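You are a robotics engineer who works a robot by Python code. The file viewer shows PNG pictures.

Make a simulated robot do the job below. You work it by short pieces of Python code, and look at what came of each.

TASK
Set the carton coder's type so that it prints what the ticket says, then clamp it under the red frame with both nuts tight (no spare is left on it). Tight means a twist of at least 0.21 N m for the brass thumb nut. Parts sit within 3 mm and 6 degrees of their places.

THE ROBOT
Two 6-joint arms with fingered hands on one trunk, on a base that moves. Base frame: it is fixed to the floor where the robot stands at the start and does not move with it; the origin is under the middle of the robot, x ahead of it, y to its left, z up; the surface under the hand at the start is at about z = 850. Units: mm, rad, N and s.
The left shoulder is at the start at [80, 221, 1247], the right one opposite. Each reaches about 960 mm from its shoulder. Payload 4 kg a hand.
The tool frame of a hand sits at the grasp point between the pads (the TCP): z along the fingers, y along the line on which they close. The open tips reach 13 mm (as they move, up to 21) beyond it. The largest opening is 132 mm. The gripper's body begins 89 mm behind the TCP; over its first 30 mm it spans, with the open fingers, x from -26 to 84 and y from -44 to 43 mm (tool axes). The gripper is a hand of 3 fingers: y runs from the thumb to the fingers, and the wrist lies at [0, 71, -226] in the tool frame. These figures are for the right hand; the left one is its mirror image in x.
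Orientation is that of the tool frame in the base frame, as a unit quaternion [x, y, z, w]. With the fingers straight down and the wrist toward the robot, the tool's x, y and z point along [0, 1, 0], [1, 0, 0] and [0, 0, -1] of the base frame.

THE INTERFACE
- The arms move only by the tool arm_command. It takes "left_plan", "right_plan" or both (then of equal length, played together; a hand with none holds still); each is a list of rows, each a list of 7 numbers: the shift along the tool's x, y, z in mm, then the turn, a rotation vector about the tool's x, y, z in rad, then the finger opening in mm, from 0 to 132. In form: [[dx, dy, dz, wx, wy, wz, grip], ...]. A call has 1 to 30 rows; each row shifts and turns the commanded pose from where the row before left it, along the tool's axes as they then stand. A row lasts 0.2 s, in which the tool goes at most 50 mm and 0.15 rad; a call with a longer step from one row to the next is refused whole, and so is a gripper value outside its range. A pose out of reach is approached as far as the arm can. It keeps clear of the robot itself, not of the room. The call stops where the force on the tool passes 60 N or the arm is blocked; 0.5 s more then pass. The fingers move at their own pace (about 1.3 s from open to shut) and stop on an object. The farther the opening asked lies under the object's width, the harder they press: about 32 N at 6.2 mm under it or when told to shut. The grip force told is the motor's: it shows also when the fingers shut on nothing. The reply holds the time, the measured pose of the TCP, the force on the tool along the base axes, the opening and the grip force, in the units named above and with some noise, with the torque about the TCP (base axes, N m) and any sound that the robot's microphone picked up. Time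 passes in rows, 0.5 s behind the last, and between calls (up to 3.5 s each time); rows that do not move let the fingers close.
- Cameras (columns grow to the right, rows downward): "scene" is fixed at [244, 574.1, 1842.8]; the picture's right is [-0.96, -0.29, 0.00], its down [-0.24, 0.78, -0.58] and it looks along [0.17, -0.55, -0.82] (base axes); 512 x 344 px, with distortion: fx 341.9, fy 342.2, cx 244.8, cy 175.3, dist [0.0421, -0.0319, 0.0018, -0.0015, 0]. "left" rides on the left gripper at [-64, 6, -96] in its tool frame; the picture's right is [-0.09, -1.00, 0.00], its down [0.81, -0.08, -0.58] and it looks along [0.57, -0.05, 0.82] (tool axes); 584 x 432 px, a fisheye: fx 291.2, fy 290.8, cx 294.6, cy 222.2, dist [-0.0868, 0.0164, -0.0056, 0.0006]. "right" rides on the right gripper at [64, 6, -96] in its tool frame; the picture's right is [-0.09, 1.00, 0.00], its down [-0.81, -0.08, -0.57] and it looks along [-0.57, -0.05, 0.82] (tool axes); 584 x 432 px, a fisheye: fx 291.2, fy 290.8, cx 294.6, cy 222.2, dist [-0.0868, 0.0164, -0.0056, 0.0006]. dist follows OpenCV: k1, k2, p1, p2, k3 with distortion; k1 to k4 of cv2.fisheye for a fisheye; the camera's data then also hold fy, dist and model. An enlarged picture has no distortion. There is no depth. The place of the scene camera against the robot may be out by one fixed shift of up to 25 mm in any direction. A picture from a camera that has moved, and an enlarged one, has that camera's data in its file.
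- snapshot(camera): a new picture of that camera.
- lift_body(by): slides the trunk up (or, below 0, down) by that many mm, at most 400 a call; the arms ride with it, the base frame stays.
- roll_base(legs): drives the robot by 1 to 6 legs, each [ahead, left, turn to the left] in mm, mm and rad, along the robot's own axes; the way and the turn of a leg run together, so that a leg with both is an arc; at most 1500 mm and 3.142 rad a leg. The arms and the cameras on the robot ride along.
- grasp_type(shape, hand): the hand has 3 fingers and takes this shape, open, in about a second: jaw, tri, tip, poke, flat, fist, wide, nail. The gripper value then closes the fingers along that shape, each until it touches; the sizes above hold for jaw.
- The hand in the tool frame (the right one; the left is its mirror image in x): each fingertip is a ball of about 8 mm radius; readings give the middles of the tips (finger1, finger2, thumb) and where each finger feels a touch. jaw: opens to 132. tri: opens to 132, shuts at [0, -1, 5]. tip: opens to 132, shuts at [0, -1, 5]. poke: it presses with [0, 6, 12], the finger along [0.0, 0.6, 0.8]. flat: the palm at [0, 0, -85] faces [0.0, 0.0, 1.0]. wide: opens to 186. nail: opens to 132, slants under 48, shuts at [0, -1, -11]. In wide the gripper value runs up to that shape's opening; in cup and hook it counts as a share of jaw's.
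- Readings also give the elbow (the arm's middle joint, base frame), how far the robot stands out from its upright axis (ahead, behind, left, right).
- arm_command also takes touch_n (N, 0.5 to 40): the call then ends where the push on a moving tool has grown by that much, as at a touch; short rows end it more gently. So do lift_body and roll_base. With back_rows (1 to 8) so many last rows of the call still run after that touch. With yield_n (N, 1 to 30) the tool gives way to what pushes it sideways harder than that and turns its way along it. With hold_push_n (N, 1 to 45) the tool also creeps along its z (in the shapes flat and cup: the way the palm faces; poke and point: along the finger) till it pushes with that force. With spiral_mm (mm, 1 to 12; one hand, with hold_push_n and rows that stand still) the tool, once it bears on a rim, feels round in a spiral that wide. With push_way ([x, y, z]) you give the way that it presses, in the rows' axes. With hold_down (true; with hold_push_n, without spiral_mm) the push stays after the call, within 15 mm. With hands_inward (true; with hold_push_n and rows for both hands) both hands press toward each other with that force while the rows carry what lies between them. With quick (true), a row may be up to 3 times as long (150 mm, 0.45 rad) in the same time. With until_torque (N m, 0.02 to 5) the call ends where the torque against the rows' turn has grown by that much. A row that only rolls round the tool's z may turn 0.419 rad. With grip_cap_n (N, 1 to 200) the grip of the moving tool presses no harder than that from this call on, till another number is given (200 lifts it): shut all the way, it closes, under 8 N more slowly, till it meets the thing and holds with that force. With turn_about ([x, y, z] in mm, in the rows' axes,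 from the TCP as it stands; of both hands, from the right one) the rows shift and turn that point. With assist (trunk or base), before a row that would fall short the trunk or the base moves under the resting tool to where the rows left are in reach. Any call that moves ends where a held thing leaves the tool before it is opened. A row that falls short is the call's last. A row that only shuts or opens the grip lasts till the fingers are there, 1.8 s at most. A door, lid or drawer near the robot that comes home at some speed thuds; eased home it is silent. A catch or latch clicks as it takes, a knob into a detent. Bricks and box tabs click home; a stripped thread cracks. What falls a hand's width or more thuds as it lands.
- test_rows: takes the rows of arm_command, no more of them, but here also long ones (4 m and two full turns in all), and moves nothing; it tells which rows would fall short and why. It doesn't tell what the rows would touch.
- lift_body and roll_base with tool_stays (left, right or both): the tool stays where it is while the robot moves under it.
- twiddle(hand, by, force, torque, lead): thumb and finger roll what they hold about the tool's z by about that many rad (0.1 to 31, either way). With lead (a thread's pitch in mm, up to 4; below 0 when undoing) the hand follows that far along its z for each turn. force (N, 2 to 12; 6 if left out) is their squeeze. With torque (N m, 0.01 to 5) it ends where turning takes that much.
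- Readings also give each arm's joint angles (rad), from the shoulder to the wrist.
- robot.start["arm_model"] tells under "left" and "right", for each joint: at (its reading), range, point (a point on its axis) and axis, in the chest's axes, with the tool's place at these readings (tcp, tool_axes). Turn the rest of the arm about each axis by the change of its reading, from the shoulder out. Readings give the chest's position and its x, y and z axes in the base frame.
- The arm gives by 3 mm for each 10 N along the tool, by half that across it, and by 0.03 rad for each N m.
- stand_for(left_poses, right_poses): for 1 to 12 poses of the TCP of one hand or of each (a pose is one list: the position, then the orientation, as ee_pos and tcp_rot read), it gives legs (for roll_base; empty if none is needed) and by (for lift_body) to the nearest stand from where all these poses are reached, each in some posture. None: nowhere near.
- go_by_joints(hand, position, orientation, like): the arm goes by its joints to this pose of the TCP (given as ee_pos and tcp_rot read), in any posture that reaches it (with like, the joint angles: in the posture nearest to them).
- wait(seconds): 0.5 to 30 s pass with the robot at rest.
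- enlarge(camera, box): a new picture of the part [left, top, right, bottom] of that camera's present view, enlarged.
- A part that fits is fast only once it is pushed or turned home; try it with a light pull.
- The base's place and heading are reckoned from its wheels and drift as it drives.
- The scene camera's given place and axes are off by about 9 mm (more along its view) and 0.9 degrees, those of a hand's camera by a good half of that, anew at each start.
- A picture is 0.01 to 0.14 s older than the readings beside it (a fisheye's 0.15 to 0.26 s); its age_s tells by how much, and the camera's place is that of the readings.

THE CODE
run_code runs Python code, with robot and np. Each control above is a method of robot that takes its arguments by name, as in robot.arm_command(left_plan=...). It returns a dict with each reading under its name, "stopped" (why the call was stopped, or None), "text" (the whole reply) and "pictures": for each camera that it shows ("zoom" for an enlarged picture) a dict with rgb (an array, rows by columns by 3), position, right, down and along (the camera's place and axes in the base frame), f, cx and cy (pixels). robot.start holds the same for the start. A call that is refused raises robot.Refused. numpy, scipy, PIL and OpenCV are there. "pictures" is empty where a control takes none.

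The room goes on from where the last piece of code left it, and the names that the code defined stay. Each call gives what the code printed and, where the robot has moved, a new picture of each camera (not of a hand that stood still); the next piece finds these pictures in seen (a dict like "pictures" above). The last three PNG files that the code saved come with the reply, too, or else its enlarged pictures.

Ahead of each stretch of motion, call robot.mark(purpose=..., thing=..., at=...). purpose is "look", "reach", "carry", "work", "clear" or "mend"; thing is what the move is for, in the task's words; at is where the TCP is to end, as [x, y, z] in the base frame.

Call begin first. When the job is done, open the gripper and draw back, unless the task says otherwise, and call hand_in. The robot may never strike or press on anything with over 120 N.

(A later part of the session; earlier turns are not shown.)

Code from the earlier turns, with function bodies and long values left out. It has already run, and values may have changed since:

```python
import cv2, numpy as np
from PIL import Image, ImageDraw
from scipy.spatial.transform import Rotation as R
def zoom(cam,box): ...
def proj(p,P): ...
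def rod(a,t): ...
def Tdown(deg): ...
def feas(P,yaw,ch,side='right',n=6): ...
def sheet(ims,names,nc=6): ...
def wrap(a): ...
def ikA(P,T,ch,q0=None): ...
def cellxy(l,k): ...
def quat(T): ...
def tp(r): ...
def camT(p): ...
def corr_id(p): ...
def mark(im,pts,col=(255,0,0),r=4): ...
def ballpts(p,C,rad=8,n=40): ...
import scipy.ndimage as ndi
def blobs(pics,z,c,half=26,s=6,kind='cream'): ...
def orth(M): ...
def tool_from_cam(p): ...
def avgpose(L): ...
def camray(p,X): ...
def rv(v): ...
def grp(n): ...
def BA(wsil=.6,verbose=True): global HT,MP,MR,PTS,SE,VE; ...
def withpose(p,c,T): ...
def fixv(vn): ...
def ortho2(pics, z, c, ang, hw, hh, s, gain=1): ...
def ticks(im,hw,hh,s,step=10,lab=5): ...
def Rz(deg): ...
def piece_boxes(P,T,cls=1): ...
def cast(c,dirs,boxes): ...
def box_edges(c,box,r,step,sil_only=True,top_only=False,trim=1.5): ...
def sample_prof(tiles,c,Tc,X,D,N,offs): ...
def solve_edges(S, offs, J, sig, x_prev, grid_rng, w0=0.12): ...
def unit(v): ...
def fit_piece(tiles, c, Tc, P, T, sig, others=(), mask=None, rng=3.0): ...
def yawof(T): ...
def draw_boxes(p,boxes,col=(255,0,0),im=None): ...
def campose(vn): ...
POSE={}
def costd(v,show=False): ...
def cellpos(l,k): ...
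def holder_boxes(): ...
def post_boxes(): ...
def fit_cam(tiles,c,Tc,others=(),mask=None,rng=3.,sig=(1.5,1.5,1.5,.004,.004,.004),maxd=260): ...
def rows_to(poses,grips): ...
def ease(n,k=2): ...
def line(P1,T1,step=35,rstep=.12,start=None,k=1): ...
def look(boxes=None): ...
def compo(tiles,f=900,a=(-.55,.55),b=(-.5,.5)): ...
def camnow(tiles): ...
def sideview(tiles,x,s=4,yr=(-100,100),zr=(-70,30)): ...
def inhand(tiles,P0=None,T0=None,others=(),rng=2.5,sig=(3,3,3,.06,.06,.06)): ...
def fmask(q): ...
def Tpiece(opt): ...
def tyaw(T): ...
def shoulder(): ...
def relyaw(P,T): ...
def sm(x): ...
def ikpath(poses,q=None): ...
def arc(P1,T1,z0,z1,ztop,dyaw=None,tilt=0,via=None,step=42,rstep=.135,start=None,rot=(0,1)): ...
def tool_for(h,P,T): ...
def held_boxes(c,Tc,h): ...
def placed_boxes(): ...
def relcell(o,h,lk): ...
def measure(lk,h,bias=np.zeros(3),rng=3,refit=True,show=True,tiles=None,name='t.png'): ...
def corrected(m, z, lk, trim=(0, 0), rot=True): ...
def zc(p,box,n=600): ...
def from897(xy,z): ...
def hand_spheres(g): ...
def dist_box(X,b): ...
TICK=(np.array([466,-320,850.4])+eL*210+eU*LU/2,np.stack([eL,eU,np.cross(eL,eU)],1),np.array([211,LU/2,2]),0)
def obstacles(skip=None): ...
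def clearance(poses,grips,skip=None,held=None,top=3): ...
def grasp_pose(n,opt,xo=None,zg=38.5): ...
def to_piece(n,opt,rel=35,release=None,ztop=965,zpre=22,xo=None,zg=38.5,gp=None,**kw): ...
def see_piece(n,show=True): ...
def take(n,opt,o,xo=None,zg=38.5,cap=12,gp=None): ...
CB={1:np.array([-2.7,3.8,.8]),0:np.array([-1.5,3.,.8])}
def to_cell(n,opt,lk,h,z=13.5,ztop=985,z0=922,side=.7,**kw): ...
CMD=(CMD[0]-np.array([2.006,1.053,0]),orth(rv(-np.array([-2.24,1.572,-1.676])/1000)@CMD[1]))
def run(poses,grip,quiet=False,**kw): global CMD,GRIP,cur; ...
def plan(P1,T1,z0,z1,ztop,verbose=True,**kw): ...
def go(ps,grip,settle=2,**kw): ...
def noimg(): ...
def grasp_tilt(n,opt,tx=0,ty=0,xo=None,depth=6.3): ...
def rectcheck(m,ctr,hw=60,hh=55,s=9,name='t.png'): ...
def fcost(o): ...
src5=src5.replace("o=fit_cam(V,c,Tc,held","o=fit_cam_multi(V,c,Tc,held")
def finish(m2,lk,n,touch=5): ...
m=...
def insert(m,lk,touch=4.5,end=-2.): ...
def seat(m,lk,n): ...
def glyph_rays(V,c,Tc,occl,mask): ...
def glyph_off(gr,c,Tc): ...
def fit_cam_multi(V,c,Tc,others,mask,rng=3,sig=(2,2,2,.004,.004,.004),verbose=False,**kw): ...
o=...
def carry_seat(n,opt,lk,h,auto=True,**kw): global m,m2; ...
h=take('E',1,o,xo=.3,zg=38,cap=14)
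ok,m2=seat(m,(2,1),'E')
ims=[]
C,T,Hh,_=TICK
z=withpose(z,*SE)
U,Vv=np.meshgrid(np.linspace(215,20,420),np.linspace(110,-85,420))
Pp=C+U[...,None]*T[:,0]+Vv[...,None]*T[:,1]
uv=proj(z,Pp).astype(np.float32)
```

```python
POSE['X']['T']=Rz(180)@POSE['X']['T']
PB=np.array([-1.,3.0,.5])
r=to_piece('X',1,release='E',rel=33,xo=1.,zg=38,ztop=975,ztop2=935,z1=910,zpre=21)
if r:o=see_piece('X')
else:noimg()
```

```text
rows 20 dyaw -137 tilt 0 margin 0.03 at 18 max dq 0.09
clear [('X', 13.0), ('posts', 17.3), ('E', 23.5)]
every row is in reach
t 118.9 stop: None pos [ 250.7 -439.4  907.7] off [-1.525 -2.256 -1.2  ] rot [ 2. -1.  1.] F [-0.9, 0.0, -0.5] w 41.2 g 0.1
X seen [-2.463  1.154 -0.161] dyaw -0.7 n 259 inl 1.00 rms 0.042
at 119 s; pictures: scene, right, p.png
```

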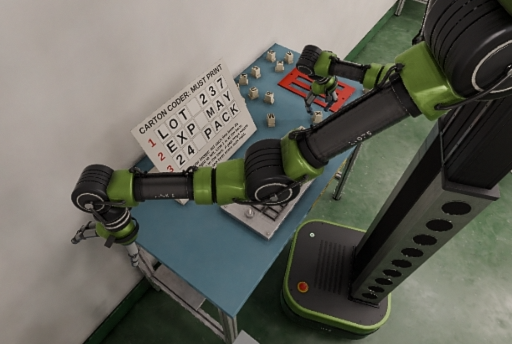

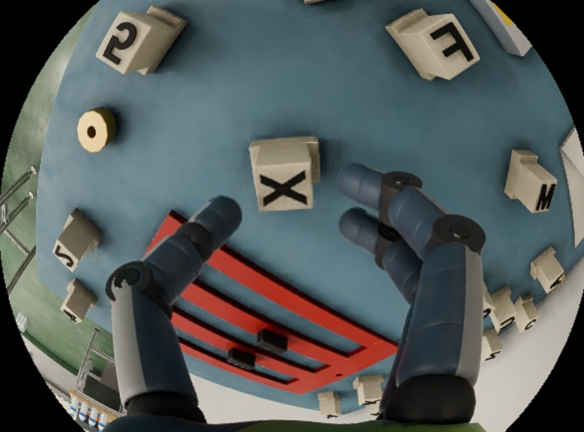

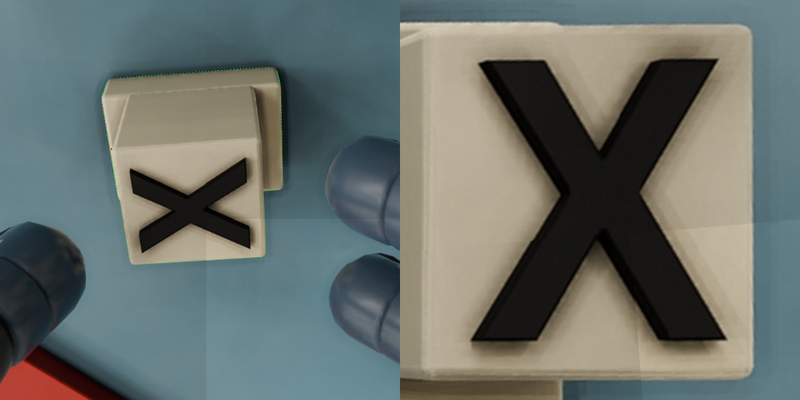

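```python
STORE={}
def stash(name,n,o,boxes):
    # camera pose in the map frame, from the piece just seen
    c,Tc=o['cam'];Z=Rz(-wrap(yawof(o['T'])-yawof(POSE[n]['T'])));c=POSE[n]['P']+Z@(c-o['P']);Tc=Z@Tc
    STORE[name]=[withpose(p,c,Tc) for p in look(boxes)]
stash('atX','X',o,[[50,85,145,180]]+[[x,y,x+100,y+100] for x in(140,225,310) for y in(200,285,330)])
_g=glyph_rays
def carry_seat(n,opt,lk,h,auto=True,**kw):
    global m,m2
    r=to_cell(n,opt,lk,h,**kw)
    if not r or r['stopped']:noimg();return False
    m=measure(lk,h,bias=CB[opt],refit=(.6,.6,.6,.015,.015,.015),rng=3)
    good=m['o']['inl']>.85 and m['o']['rms']<.11 and m['h']['inl']>.85 and np.abs(m['d'][:2]).max()<3 and np.abs(m['o']['go']).max()<1.05
    if not(good and auto):print('HOLD');return False
    CB[opt]=CB[opt]*.5+.5*np.r_[m['bias'][:2],1.3]
    ok,m2=seat(m,lk,n);return ok
h=take('X',1,o,xo=.8,zg=38,cap=14)
if h and h['inl']>.8:ok=carry_seat('X',1,(2,2),h,side=.6,z0=908,ztop=975,ztop2=995,tilts=(0,6,12,18))
```

```text
t 121.1 stop: None pos [ 249.5 -435.8  888.6] off [-0.178  0.022 -0.5  ] rot [3. 1. 5.] F [-0.7, 0.0, -0.1] w 23.2 g 13.5
[[11.6, 20.2, 5.4], [-12.2, 19.8, 4.6], [0.0, -18.8, 4.0]] [[12.2, 15.3, 4.6], [-11.1, 13.8, 5.4], [0.3, -12.9, 4.4]]
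in hand [ 1.75  -0.282 37.789] [ 1.304 -0.171  0.189] n 201 inl 1.00 rms 0.023
rows 23 dyaw 137 tilt 12 margin 0.02 at 1 max dq 0.11
clear [('E', 1.8), ('O', 11.5), ('T', 15.3)]
every row is in reach
t 126.2 stop: None pos [ 328.8 -114.8  920.4] off [ 0.525 -0.513 -0.059] rot [-3.  0. -1.] F [0.9, 0.2, 0.0] w 23.1 g 14.0
glyphs {'L': [-0.3, -0.2], '7': [0.6, 1.0], '3a': [0.4, 0.5], '2a': [0.1, 0.2], 'E': [0.1, 0.6]} holder fit n 720 inl 0.93 rms 0.101 sd [0.177 0.115 0.136] | hand [ 1.984 -0.242 37.3  ] n 122 inl 0.99 | REL [ 0.199 -0.673 13.881] [-0.302 -0.076  0.118] bias [-2.839  1.288  1.192]
t 128.2 stop: stopped in row 6 (right hand): touch pos [ 327.6 -114.1  908.5] off [-0.719 -0.514  4.03 ] rot [-5. -1. -1.] F [-0.3, -1.5, 0.8] w 23.7 g 14.3
glyphs {'L': [-0.1, 0.0], '7': [0.6, 1.0], '3a': [0.5, 0.6], '2a': [0.1, 0.4], 'E': [0.2, 0.6]} holder fit n 897 inl 0.88 rms 0.098 sd [0.144 0.083 0.11 ] | hand [ 1.802 -0.275 37.202] n 85 inl 0.96 | REL [-0.052  0.676 -0.646] [-0.229 -0.067  0.138] bias [-2.804  1.776 -1.47 ]
SEATED X
at 128 s; pictures: scene, right, t.png
```

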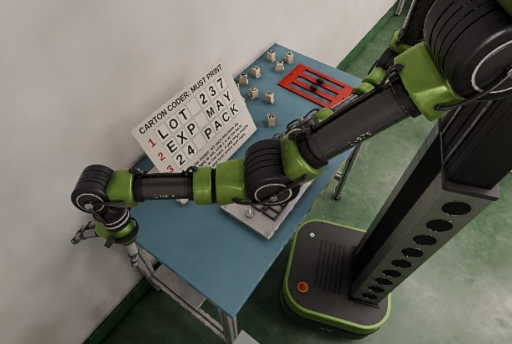

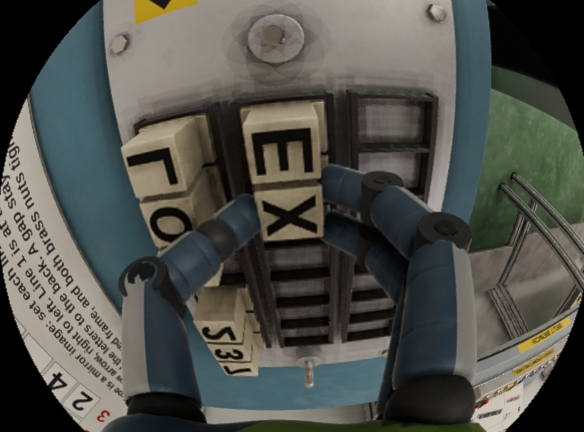

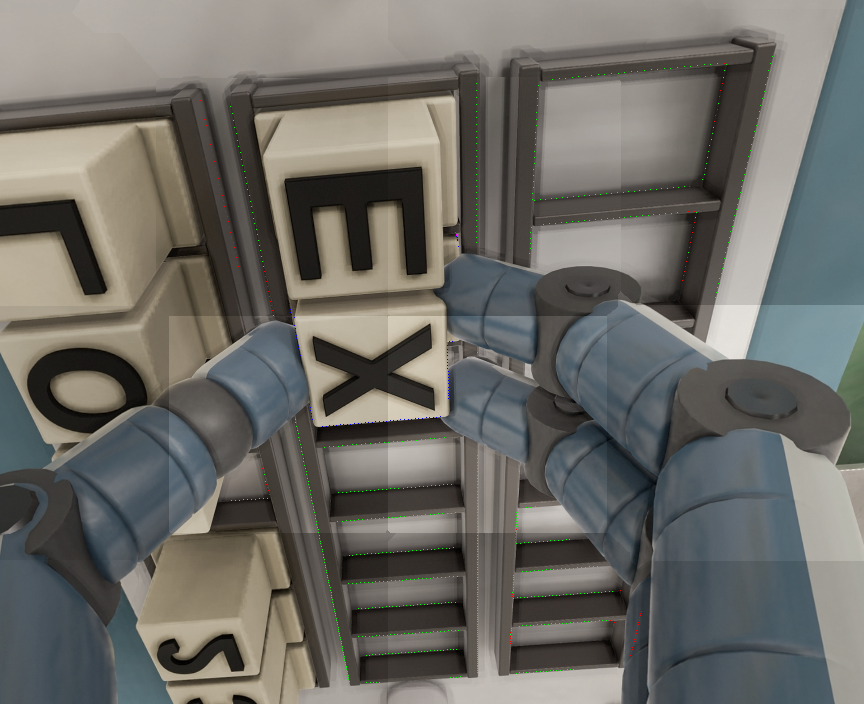

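```python
CH=np.array(cur['chest position'])
gp=grasp_tilt('P2',0,tx=-12,xo=-.8,depth=9.5)
for tx in(-12,-8,-4):
    Tt=Tdown(-20.1)@rv([np.radians(tx),0,0]);Pt=cellpos(2,3)+[0,0,40-9.5+(12+tx)*.33]-Tt@np.array([-.8,-1,4.5])
    print(tx,[round(float(ikA(Pt+[0,0,z],Tt,CH)[1]),2) for z in(0,45,60)],clearance([(Pt,Tt)],25,skip='P2'),clearance([(Pt,Tt)],33,skip='P2'))
print(clearance([gp],42,skip='P2'),[ikA(gp[0]+[0,0,z],gp[1],CH)[1] for z in(0,25,50)])
PB=np.array([0,3.,.5])
r=to_piece('P2',0,release='X',rel=33,gp=gp,ztop=985,ztop2=945,z1=914,zpre=25)
if r:o=see_piece('P2')
else:noimg()
```

```text
-12 [0.27, 0.15, 0.11] [('X', -1.3), ('T', 4.7), ('O', 5.2)] [('T', 2.5), ('X', 3.0), ('O', 3.1)]
-8 [0.22, 0.1, 0.06] [('X', -1.1), ('T', 3.1), ('O', 3.7)] [('T', 1.1), ('O', 1.8), ('X', 3.2)]
-4 [0.18, 0.06, 0.02] [('X', -1.0), ('T', 1.6), ('O', 2.2)] [('T', -0.2), ('O', 0.6), ('X', 3.4)]
[('U', 12.1), ('A1', 60.7), ('C', 77.5)] [np.float64(0.14058984326363766), np.float64(0.059320977695896504), np.float64(-0.018137483575381808)]
rows 26 dyaw -172 tilt 25 margin 0.04 at 24 max dq 0.11
clear [('P2', 8.8), ('E', 23.2), ('U', 24.8)]
every row is in reach
t 135.7 stop: None pos [ 458.5 -491.6  908.8] off [-0.508 -0.174 -1.21 ] rot [2. 1. 3.] F [0.3, 0.7, 0.3] w 41.9 g 0.1
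P2 seen [-0.44   0.361  1.308] dyaw -0.1 n 266 inl 0.99 rms 0.050
at 136 s; pictures: scene, right, p.png
```

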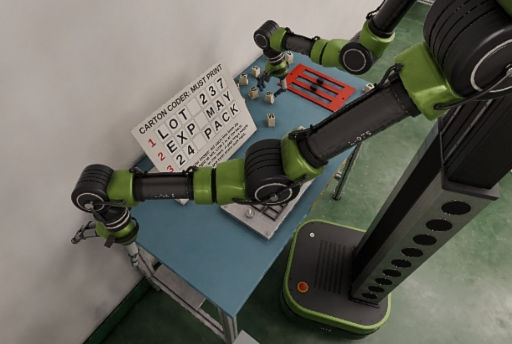

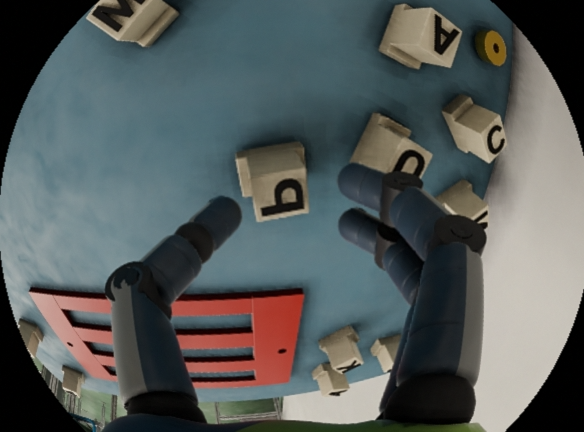

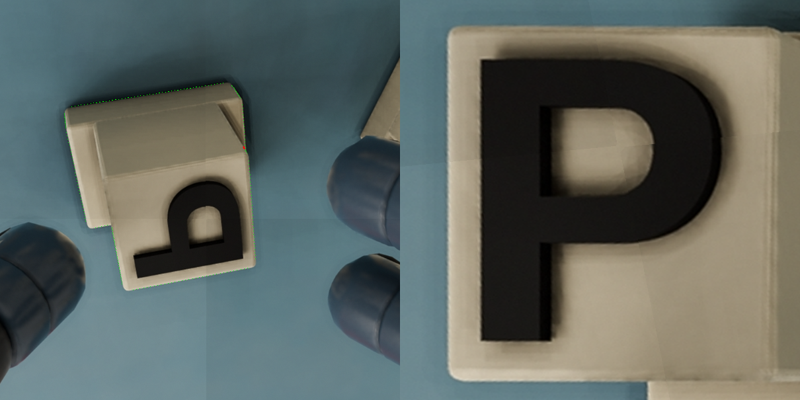

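```python
stash('atP2','P2',o,[[445,5,535,95],[370,0,465,90],[425,80,520,175]]+[[x,y,x+110,y+110] for x in(15,110,205) for y in(270,320)]+[[300,310,410,420]])
gp=grasp_tilt('P2',0,tx=-12,xo=-.8,depth=8.7)
h=take('P2',0,o,gp=gp,cap=14);r=None
CB[0]=np.array([-2.,2.5,.8])
if h and h['inl']>.8:r=to_cell('P2',0,(2,3),h,z=46,side=1,z0=915,z1=948,ztop=965,ztop2=985)
if r:m=measure((2,3),h,bias=CB[0],refit=(.8,.8,.8,.02,.02,.02),rng=4)
else:noimg()
```

```text
t 138.0 stop: None pos [ 457.9 -490.   885.2] off [-0.669  1.066 -1.81 ] rot [2. 1. 5.] F [0.0, 0.8, -0.5] w 24.2 g 14.5
[[12.4, 19.6, 5.3], [-11.7, 19.8, 4.5], [-0.2, -19.6, 3.2]] [[10.2, 15.4, 3.9], [-11.4, 14.2, 3.8], [-0.2, -12.9, 5.2]]
in hand [-1.279 -6.048 35.468] [-1.225 -0.268  1.313] n 192 inl 1.00 rms 0.019
rows 14 dyaw -7 tilt 25 margin 0.03 at 1 max dq 0.18
clear [('X', 7.1), ('E', 17.2), ('L', 18.4)]
every row is in reach
t 142.6 stop: None pos [334.7 -88.3 950.7] off [-1.377 -0.286 -0.956] rot [-6. -4. -3.] F [-0.4, 0.7, -0.8] w 24.2 g 9.4
glyphs {'3a': [0.3, 0.2], '2a': [0.1, 0.0]} holder fit n 1030 inl 0.77 rms 0.139 sd [0.207 0.277 0.087] | hand [ 0.007 -7.421 33.193] n 192 inl 0.68 | REL [-2.492  0.706 45.563] [ 0.728  0.863 -4.97 ] bias [-3.401  1.481 -1.612]
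at 143 s; pictures: scene, right, t.png
```

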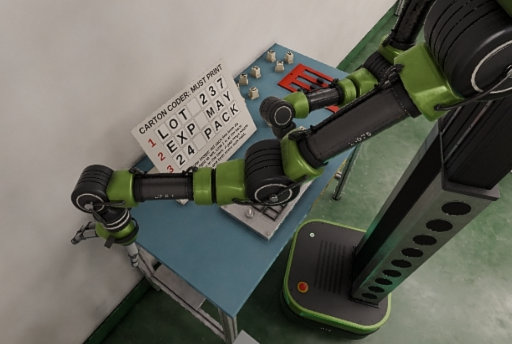

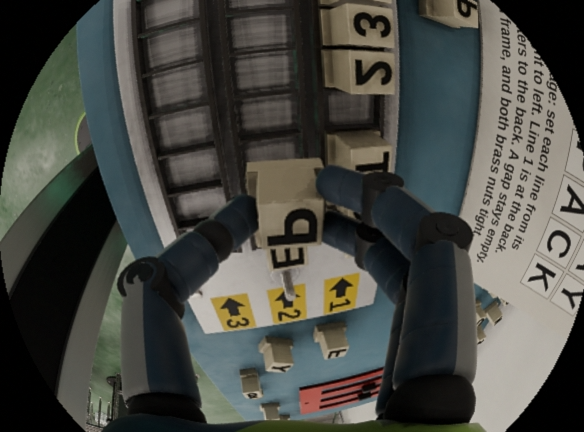

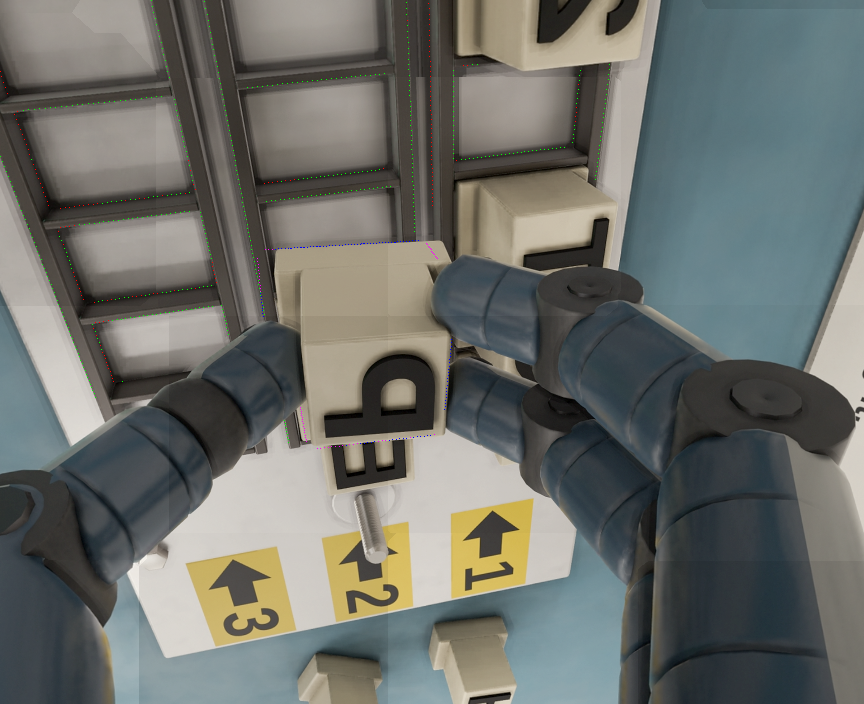

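```python
def inhand_multi(V,h,others=(),angs=(-6,-4,-2,0,2,4,6),verbose=False):
    out=[]
    for a in angs:
        dR=rv([np.radians(a),0,0]);C=np.array([0,-.5,4.5]);q=inhand(V,C+dR@(h['P']-C),dR@h['T'],others=others,rng=1.5,sig=(1.5,1.5,1.5,.04,.04,.04))
        if q:out.append((float(np.mean(np.minimum(q['e']**2,.09)))+.05*(1-q['inl']),a,q))
    out.sort(key=lambda a:a[0])
    if verbose:
        for c_,a,q in out:print(a,round(c_,4),q['P'],R.from_matrix(q['T']@h['T'].T).as_rotvec(degrees=True),q['inl'])
    return out[0][2]
h2=inhand_multi(m['V'],h,verbose=True);print(cur['right_fingertips'],cur.get('right_touch'))
cp=withpose(compo(m['V'],f=2200,a=(-.22,.17),b=(-.28,.14)),MP,MR)
im=mark(cp['rgb'],proj(cp,h2['X']),(0,0,255),0);im=mark(im,proj(cp,h['X']),(255,0,0),0);Image.fromarray(im).save('t.png')
c,Tc=m['o']['c'],m['o']['Tc'];o=fit_cam_multi(m['V'],c,Tc,held_boxes(c,Tc,h2)+placed_boxes(),fmask,sig=(2,2,2,.01,.01,.01),verbose=True);print(o['inl'],o['rms'],relcell(o,h2,(2,3))[:2])
```

```text
-2 0.0137 [-0.938 -3.581 35.682] [-4.599  1.786  3.017] 0.9329896907216495
-4 0.0137 [-0.936 -3.575 35.675] [-4.612  1.777  3.007] 0.9329896907216495
-6 0.014 [-0.934 -3.569 35.666] [-4.625  1.766  2.998] 0.9278350515463918
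6 0.0298 [ 1.037 -7.058 29.939] [ 0.387 -3.301  4.284] 0.8
2 0.0311 [ 0.995 -7.553 30.113] [ 1.227 -3.032  4.635] 0.7815533980582524
4 0.0313 [ 0.997 -7.591 30.128] [ 1.311 -2.995  4.695] 0.7881773399014779
0 0.0324 [ 1.014 -7.495 30.053] [ 1.123 -3.091  4.568] 0.7766990291262136
[[12.7, 20.3, 3.9], [-11.9, 19.0, 5.0], [0.5, -19.8, 4.1]] [[8.9, 14.6, 4.1], [-11.5, 13.1, 3.8], [-0.6, -13.0, 5.2]]
   [0. 0. 0.] con 0.0610 cost 0.0450 sc 0.0328 [0.243 0.077]
   [ 0.027  0.024 -0.008] con 0.0604 cost 0.0455 sc 0.0334 [0.24  0.082]
   [-0.015  0.028 -0.001] con 0.0603 cost 0.0455 sc 0.0335 [0.242 0.086]
   [ 0.098  0.135 -0.06 ] con 0.0435 cost 0.0444 sc 0.0357 [0.226 0.101]
   [ 0.657 -1.681 -0.128] con 0.0644 cost 0.0456 sc 0.0450 [ 0.167 -1.367]
   [-8.322 -0.388  1.686] con 0.0656 cost 0.0506 sc 0.0554 [-1.74   0.087]
glyphs {'3a': [0.3, 0.2], '2a': [0.2, 0.0]} 0.7713178294573644 0.1400955251557366 (array([ 1.766, -0.129, 43.879]), array([ 2.255, -5.02 , -2.575]))
at 143 s; pictures: t.png
```

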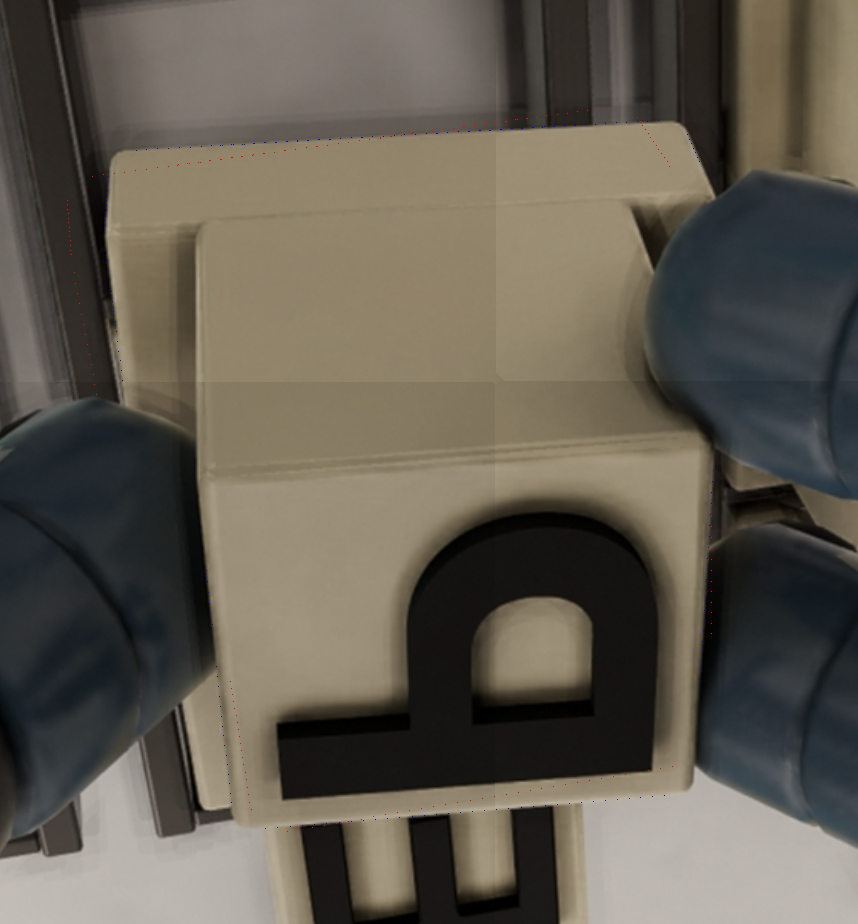

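```python
src5=src5.replace("h=inhand(V,h['P'],h['T'],others=oth,rng=1.5,sig=refit if isinstance(refit,tuple) else (1,1,1,.02,.02,.02))","h0=h;h=inhand(V,h['P'],h['T'],others=oth,rng=1.5,sig=refit if isinstance(refit,tuple) else (1,1,1,.02,.02,.02))\n        if h['inl']<.9:\n            hb=inhand_multi(V,h0,oth,angs=(-5,-2.5,0,2.5));h=hb if hb['inl']>h['inl'] else h\n        print('turn in hand',R.from_matrix(h['T']@h0['T'].T).as_rotvec(degrees=True),end=' ')");exec(src5)
d,w,Pt,Tt=relcell(o,h2,(2,3));m.update(o=o,h=h2,d=d,w=w,Pt=Pt,Tt=Tt,bias=Pt-CMD[0])
P1,T1=corrected(m,44,(2,3),trim=(0,.4));ps=[(P1,T1)]+[(P1-[0,0,a],T1) for a in(4,12,20,27,30.5,30.5)]
print(clearance([(ps[-1][0]+m['bias']-[0,0,13.5],T1)],25,skip='P2'))
r=run(ps,0,touch_n=4)
m=measure((2,3),h2,bias=m['bias']+[0,0,1],refit=(.8,.8,.8,.02,.02,.02),rng=3)
```

```text
[('X', 1.0), ('T', 1.4), ('O', 4.4)]
t 144.6 stop: None pos [338.8 -87.4 919.8] off [ 0.867 -0.681 -1.577] rot [ 1.  2. -1.] F [0.7, 0.4, -0.7] w 24.2 g 9.9
glyphs {'3a': [0.3, 0.2], '2a': [0.1, -0.0]} turn in hand [-0.124 -0.081  0.062] holder fit n 876 inl 0.82 rms 0.106 sd [0.151 0.177 0.083] | hand [-1.008 -3.534 35.727] n 193 inl 0.94 | REL [ 0.553 -0.293 15.018] [0.086 0.176 0.029] bias [-3.019  0.595 -0.035]
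at 145 s; pictures: scene, right, t.png
```

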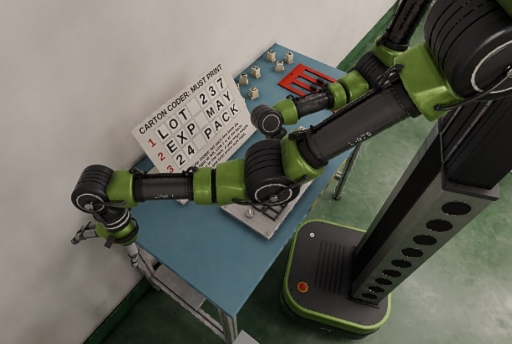

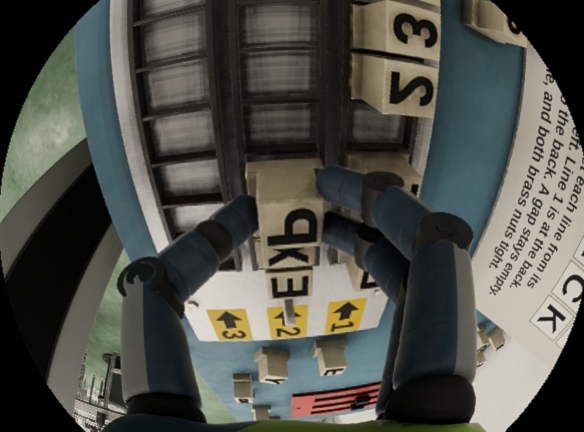

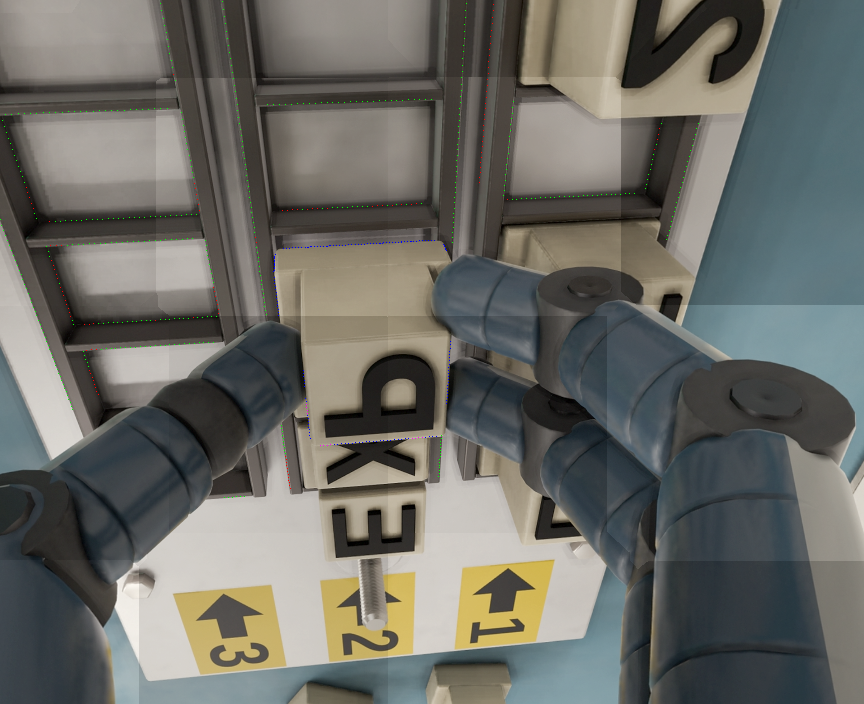

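```python
CB[0]=np.array([-3.2,1.,0.])
ok,m2=seat(m,(2,3),'P2');print(cur['right_fingertips'],cur.get('right_touch'))
```

```text
t 146.7 stop: stopped in row 6 (right hand): touch pos [337.7 -86.9 905.8] off [ 0.186 -0.646  2.44 ] rot [ 1.  2. -1.] F [-0.8, -0.4, 1.1] w 24.1 g 11.8
glyphs {'3a': [0.3, 0.2], '2a': [0.2, 0.1], 'X': [0.1, 0.1]} turn in hand [-0.411 -0.051 -0.283] holder fit n 871 inl 0.85 rms 0.113 sd [0.123 0.127 0.071] | hand [-1.201 -3.207 35.523] n 94 inl 0.99 | REL [ 0.266  0.096 -0.466] [ 0.134 -0.145  0.381] bias [-2.952  0.78  -0.179]
SEATED P2
[[12.7, 20.3, 3.9], [-12.0, 18.2, 5.0], [0.5, -19.8, 4.1]] [[9.0, 14.7, 3.7], [-11.5, 12.2, 4.0], [-0.5, -13.1, 3.5]]
at 147 s; pictures: scene, right, t.png
```

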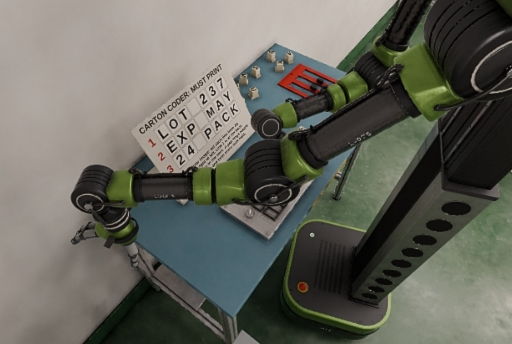

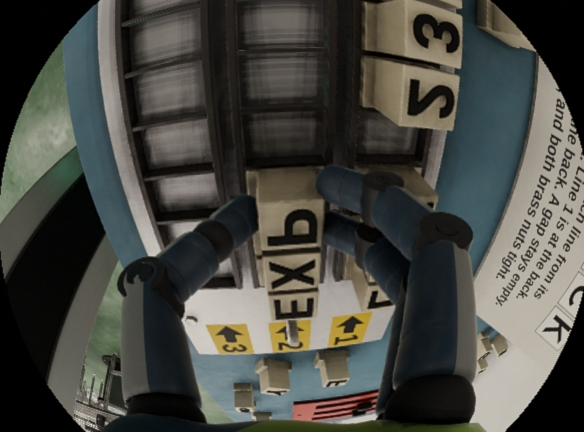

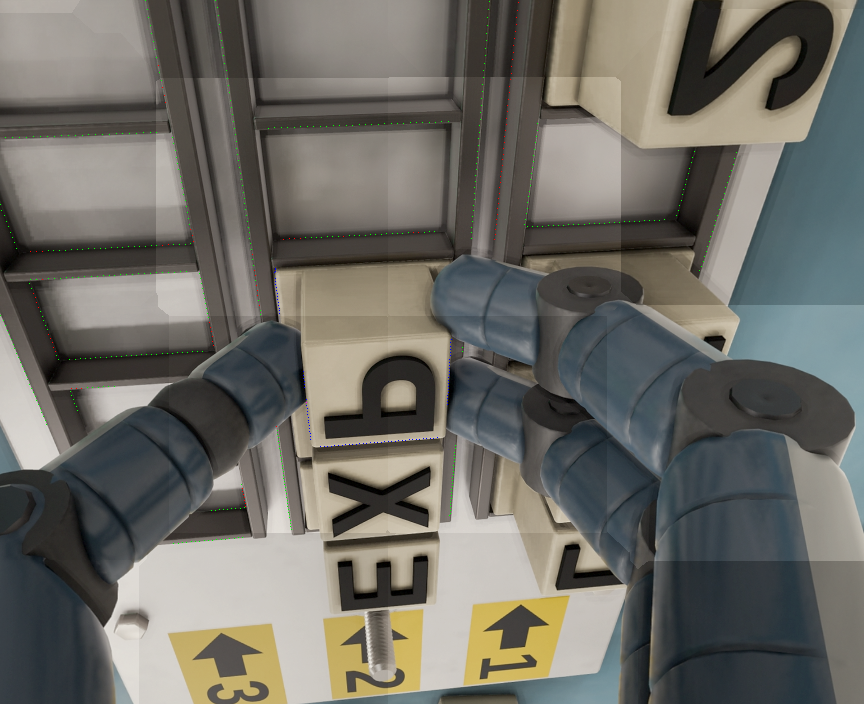

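```python
gp=grasp_tilt('M',0,tx=-6,xo=0,depth=7.2);print(clearance([gp],42,skip='M'))
PB=np.array([-.5,3.3,.5])
r=to_piece('M',0,release='P',rel=31,gp=gp,ztop=960,ztop2=965,z0=925,z1=918,zpre=23)
if r:o=see_piece('M')
else:noimg()
```

```text
[('ticket', 49.2), ('F', 69.8), ('U', 90.7)]
rows 22 dyaw 133 tilt 25 margin 0.05 at 3 max dq 0.18
clear [('X', 13.3), ('M', 14.0), ('P2', 15.5)]
every row is in reach
t 152.9 stop: None pos [ 421.9 -372.9  909.5] off [-0.565 -0.966 -0.78 ] rot [-4.  0.  4.] F [-0.2, 0.3, 0.5] w 42.5 g 0.0
M seen [-0.304  0.776 -1.602] dyaw -0.5 n 245 inl 1.00 rms 0.023
at 153 s; pictures: scene, right, p.png
```

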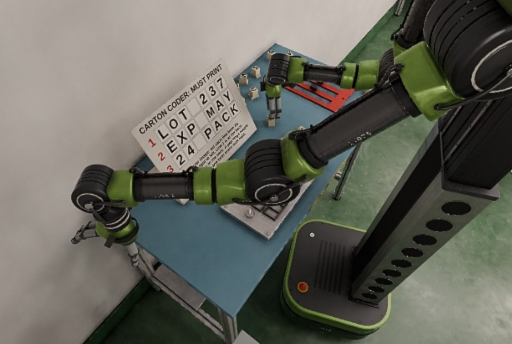

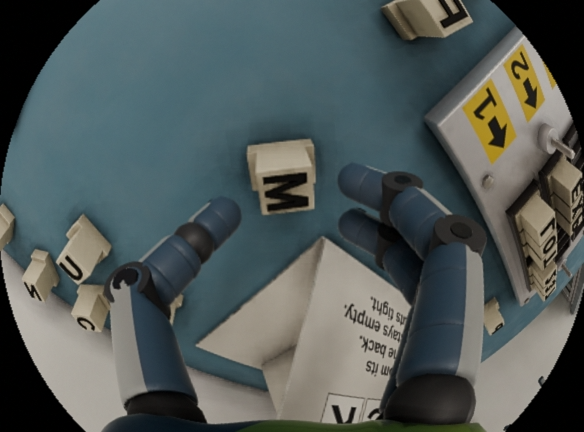

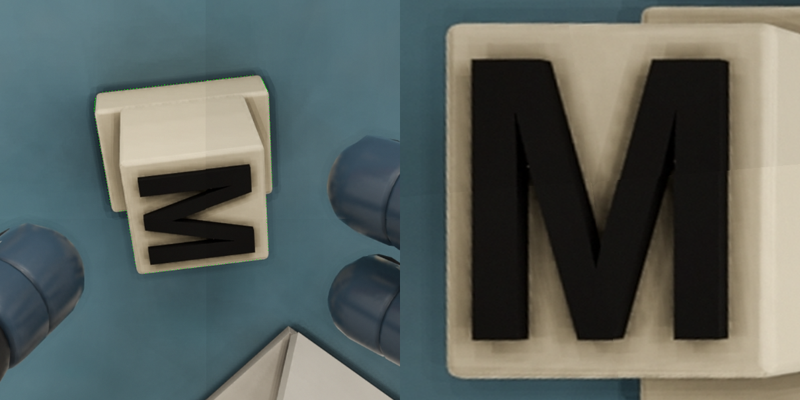

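```python
def carry_seat(n,opt,lk,h,auto=True,**kw):
    global m,m2
    r=to_cell(n,opt,lk,h,**kw)
    if not r or r['stopped']:noimg();return False
    m=measure(lk,h,bias=CB[opt],refit=(.8,.8,.8,.02,.02,.02),rng=3)
    good=m['o']['inl']>.78 and m['o']['rms']<.125 and m['h']['inl']>.88 and np.abs(m['d'][:2]).max()<3 and np.abs(m['o']['go']).max()<1.05 and m['o']['ng']>0
    if not(good and auto):print('HOLD');return False
    CB[opt]=CB[opt]*.5+.5*np.r_[m['bias'][:2],CB[opt][2]]
    ok,m2=seat(m,lk,n);return ok
h=take('M',0,o,gp=gp,cap=13)
if h and h['inl']>.8:ok=carry_seat('M',0,(2,5),h,side=0,z0=925,z1=955,ztop=990,ztop2=975)
```

```text
t 155.2 stop: None pos [ 422.3 -371.7  887.2] off [ 0.135 -0.544 -1.28 ] rot [-2. -1. -1.] F [0.1, 0.9, 1.0] w 22.7 g 13.0
[[12.5, 18.4, 5.2], [-11.7, 18.8, 5.6], [-0.5, -20.5, 4.5]] [[11.2, 14.1, 5.0], [-11.9, 13.1, 4.7], [0.2, -14.1, 3.4]]
in hand [ 0.147 -4.147 36.62 ] [-0.308  0.728 -1.19 ] n 189 inl 1.00 rms 0.021
rows 26 dyaw -138 tilt 32 margin 0.09 at 20 max dq 0.18
clear [('2a', 11.7), ('3a', 11.9), ('P2', 15.3)]
every row is in reach
t 160.9 stop: None pos [356.9 -35.4 921. ] off [-0.018  0.784  0.17 ] rot [-2.  3.  3.] F [-0.4, 0.2, -0.3] w 22.6 g 12.6
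glyphs {'L': [0.6, -1.5], '7': [0.4, 0.3], '3a': [0.2, 0.0], 'E': [0.2, -0.4], 'X': [-0.3, -0.2], 'P2': [-0.0, -0.0]} turn in hand [-0.045 -0.747  0.125] holder fit n 992 inl 0.87 rms 0.116 sd [0.219 0.12  0.12 ] | hand [-0.244 -4.031 36.791] n 188 inl 0.99 | REL [-0.328 -0.441 16.055] [-0.898 -0.249  0.167] bias [-3.736  1.265  2.708]
t 163.0 stop: stopped in row 6 (right hand): touch pos [357.  -36.4 907.1] off [-0.33   0.084  2.911] rot [-1.  1. -0.] F [-0.2, -0.1, 1.0] w 22.8 g 13.2
glyphs {'7': [0.3, 0.4], 'P2': [0.4, 0.5]} turn in hand [-0.07  -0.384 -0.076] holder fit n 942 inl 0.88 rms 0.111 sd [0.184 0.104 0.12 ] | hand [-0.65  -4.037 36.705] n 85 inl 0.98 | REL [-0.195 -0.004 -0.479] [-0.248  0.262 -0.261] bias [-3.595  1.54  -0.175]
SEATED M
at 163 s; pictures: scene, right, t.png
```

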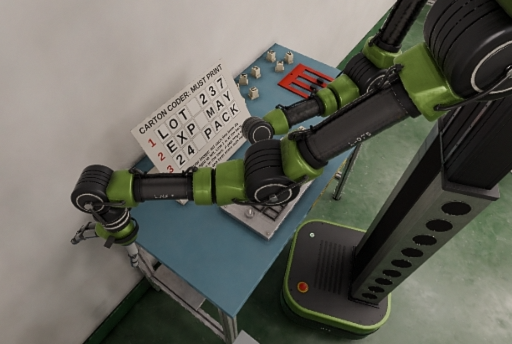

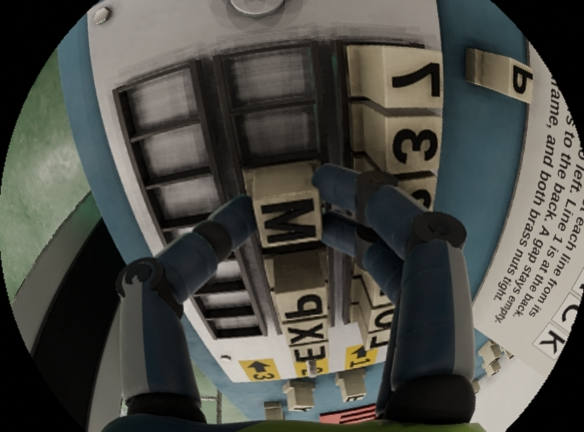

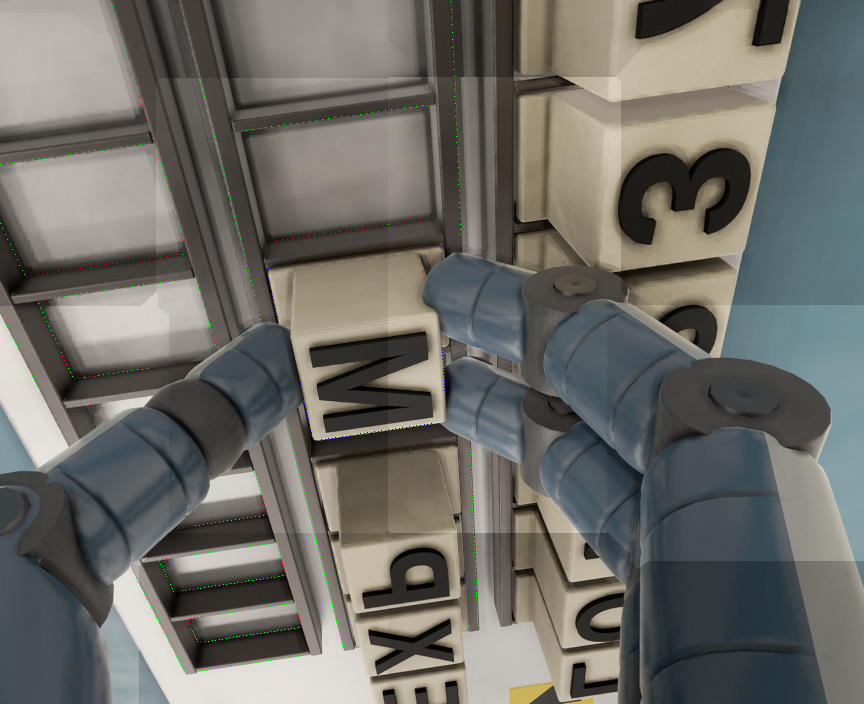

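```python
CH=np.array(cur['chest position'])
for tx in(-6,-3):
  for ty in(-4,0,4):
    g_=grasp_tilt('A2',0,tx=tx,ty=ty,xo=0,depth=7.2);print(tx,ty,[(np.round(ikA(g_[0]+[0,0,z],g_[1],CH)[0][[3,4,5,6]],2).tolist()) for z in(0,25,50)],relyaw(*g_))
gp=grasp_tilt('A2',0,tx=-6,xo=0,depth=7.2)
ps,mg=plan(gp[0]+[0,0,23]-PB,gp[1],925,918,985,via=np.array([-60,0.]));print(np.round(ikpath(ps)[:,7],2),clearance(ps[2:],42));print(robot.test_rows(right_plan=rows_to(ps,[42]*len(ps)))['text']);noimg()
```

```text
-6 -4 [[0.68, 0.21, -0.63, 2.9], [0.85, 0.19, -0.74, 2.94], [0.97, 0.17, -0.84, 2.96]] -174.68937386452365
-6 0 [[0.7, 0.1, -0.63, 2.98], [0.86, 0.08, -0.74, 3.0], [0.99, 0.08, -0.83, 3.01]] -174.72070727378735
-6 4 [[0.71, -0.02, -0.62, 3.06], [0.87, -0.02, -0.73, 3.05], [0.99, -0.02, -0.83, 3.05]] -174.7520227171343
-3 -4 [[0.76, 0.23, -0.61, 2.89], [0.91, 0.21, -0.71, 2.92], [1.03, 0.19, -0.8, 2.95]] -174.6871617822453
-3 0 [[0.78, 0.11, -0.6, 2.97], [0.92, 0.1, -0.71, 2.99], [1.04, 0.09, -0.8, 3.0]] -174.71850281907115
-3 4 [[0.78, -0.02, -0.59, 3.05], [0.93, -0.02, -0.7, 3.05], [1.05, -0.01, -0.79, 3.05]] -174.74983643601826
rows 25 dyaw -204 tilt 0 margin 0.01 at 24 max dq 0.20
[0.23 0.19 0.2  0.23 0.26 0.29 0.32 0.35 0.37 0.39 0.41 0.43 0.46 0.49 0.54 0.59 0.65 0.72 0.71 0.58 0.45 0.3  0.15 0.01 0.01] [('A2', 13.7), ('P2', 24.7), ('T', 28.4)]
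every row is in reach
right fingertips at the last pose, as now bent (base frame): [[414.0, -770.0, 908.0], [431.0, -752.0, 908.0], [450.0, -788.0, 905.0]]
at 163 s; pictures: scene
```

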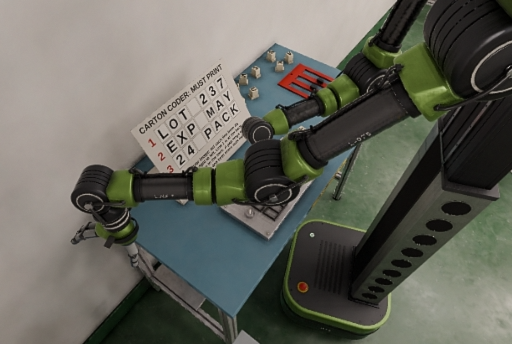

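```python
gp=grasp_tilt('A2',0,tx=-6,ty=-4,xo=0,depth=7.5)
PB=np.array([0.,2.5,.5])
r=to_piece('A2',0,release='M',rel=31,gp=gp,ztop=975,ztop2=975,z0=925,z1=920,zpre=23,via=np.array([-50,0.]),slow=1.5)
if r:o=see_piece('A2')
else:noimg()
```

```text
rows 25 dyaw -204 tilt 0 margin 0.06 at 23 max dq 0.19
clear [('A2', 12.8), ('P2', 20.9), ('T', 24.9)]
every row is in reach
t 170.3 stop: None pos [ 436.3 -773.5  909.7] off [ 1.312  0.607 -0.269] rot [0. 1. 4.] F [0.6, -0.1, -0.4] w 42.0 g 0.1
A2 seen [-4.387  0.2    1.674] dyaw -0.6 n 249 inl 1.00 rms 0.024
at 170 s; pictures: scene, right, p.png
```

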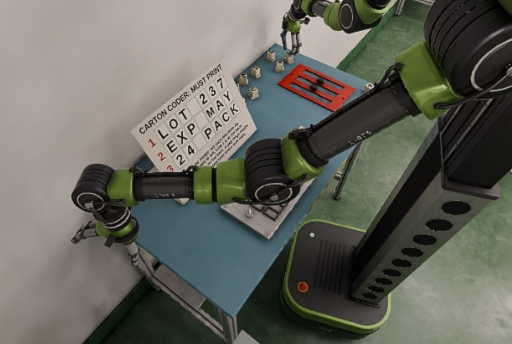

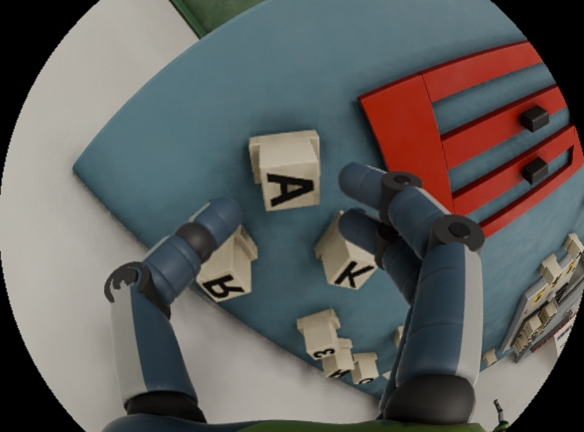

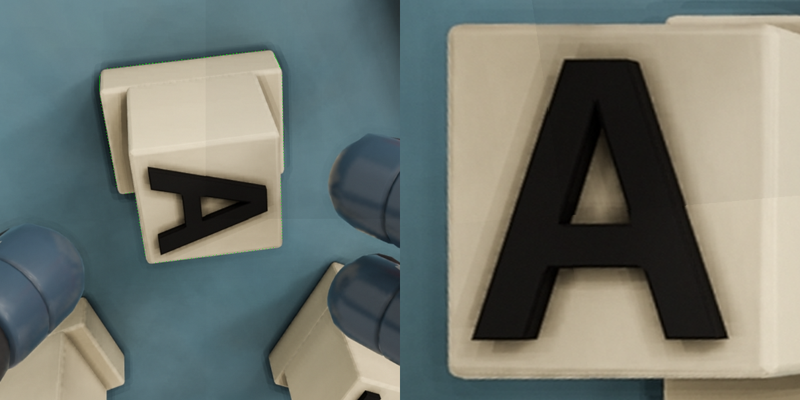

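```python
stash('atA2','A2',o,[[x,y,x+110,y+110] for x in(345,440,474) for y in(30,125)]+[[300,215,400,315]])
gp=grasp_tilt('A2',0,tx=-6,ty=-4,xo=-.2,depth=5.5)
CB[0]=np.array([-3.7,1.3,1.])
h=take('A2',0,o,gp=gp,cap=13)
if h and h['inl']>.8:ok=carry_seat('A2',0,(2,6),h,side=.7,z0=922,z1=960,ztop=985,ztop2=985,via=np.array([-50,0.]))
```

```text
t 172.7 stop: None pos [ 431.7 -774.5  890.3] off [ 1.241 -0.46   0.145] rot [ 3. -0.  7.] F [0.5, -0.4, 0.3] w 23.4 g 13.5
[[11.7, 17.5, 4.9], [-12.4, 18.6, 5.3], [0.4, -20.8, 4.1]] [[11.0, 12.5, 5.2], [-11.7, 13.8, 4.0], [0.4, -13.9, 3.6]]
in hand [ 2.403 -4.484 38.709] [-0.468 -0.069 -0.499] n 190 inl 1.00 rms 0.026
rows 28 dyaw 205 tilt 0 margin 0.05 at 1 max dq 0.18
clear [('M', 3.6), ('3a', 12.5), ('7', 12.7)]
every row is in reach
t 179.5 stop: None pos [366.1  -9.  923.1] off [-1.372  0.617  1.085] rot [-0.  1.  3.] F [0.1, -0.4, -0.4] w 23.2 g 12.8
glyphs {'7': [-0.1, 0.6], 'P2': [0.6, 0.7]} turn in hand [-0.082 -0.039 -0.034] holder fit n 759 inl 0.80 rms 0.110 sd [0.22  0.134 0.137] | hand [ 2.733 -4.048 38.689] n 188 inl 1.00 | REL [-0.594  1.992 11.613] [-0.081  0.171  0.317] bias [-4.167  2.529 -0.928]
t 181.7 stop: stopped in row 6 (right hand): touch pos [366.3 -12.3 909.4] off [-1.044 -0.608  1.999] rot [-0.  1.  3.] F [-1.3, 1.3, 1.1] w 23.2 g 12.7
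glyphs {'P2': [0.9, -0.3]} turn in hand [ 1.167 -0.131  0.278] holder fit n 793 inl 0.83 rms 0.122 sd [0.181 0.117 0.133] | hand [ 2.703 -5.12  38.53 ] n 91 inl 0.86 | REL [-0.606 -2.151 -1.134] [-0.229  1.711 -0.086] bias [-4.188  0.304 -1.133]
SEATED A2
at 182 s; pictures: scene, right, t.png
```

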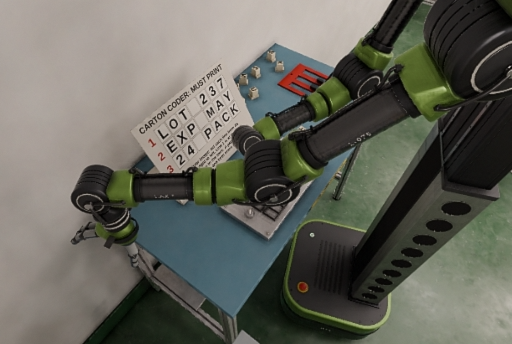

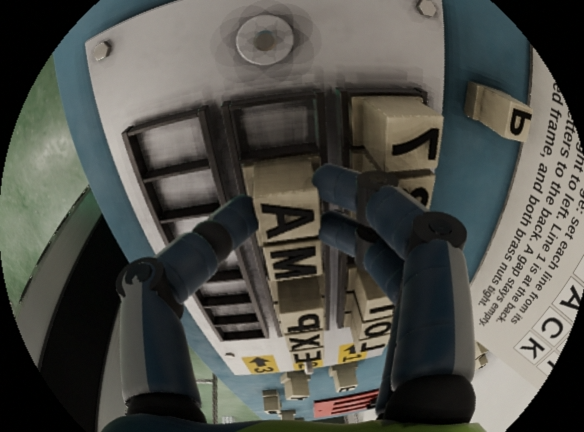

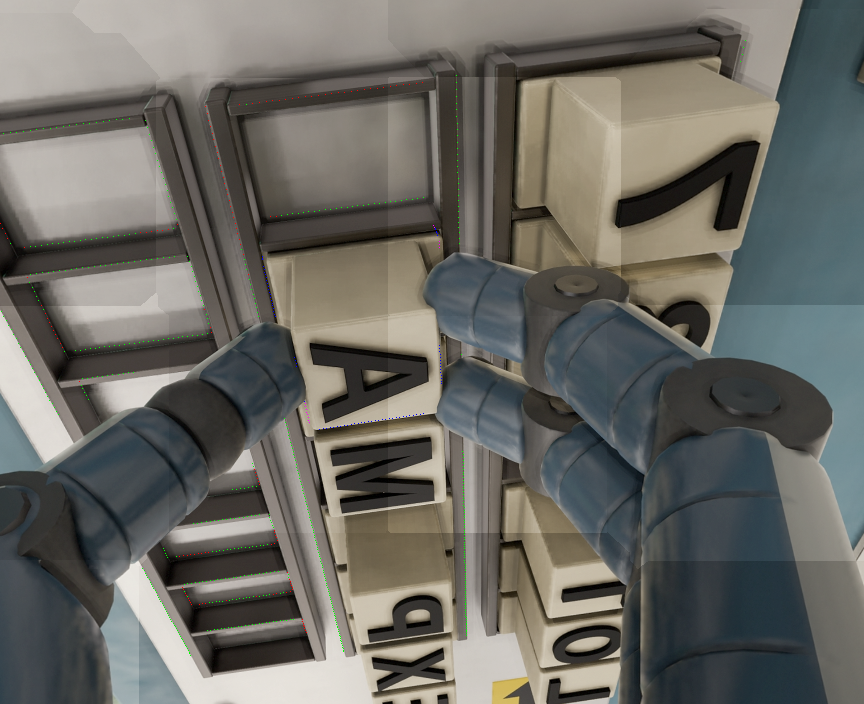

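```python
PB=np.array([-1.2,2.5,.5])
r=to_piece('Y',1,release='A',rel=31,xo=.6,zg=38,ztop=965,ztop2=975,z0=927,z1=920,slow=1.5)
if r:o=see_piece('Y')
else:noimg()
```

```text
rows 24 dyaw 150 tilt 25 margin 0.08 at 4 max dq 0.17
clear [('Y', 12.0), ('posts', 15.5), ('M', 19.6)]
every row is in reach
t 189.2 stop: None pos [ 226.5 -320.7  909.7] off [-0.709 -0.559 -0.2  ] rot [ 2.  5. -1.] F [-0.8, -0.2, 0.0] w 42.5 g 0.1
Y seen [-0.205  1.79  -0.148] dyaw 0.0 n 246 inl 1.00 rms 0.024
at 189 s; pictures: scene, right, p.png
```

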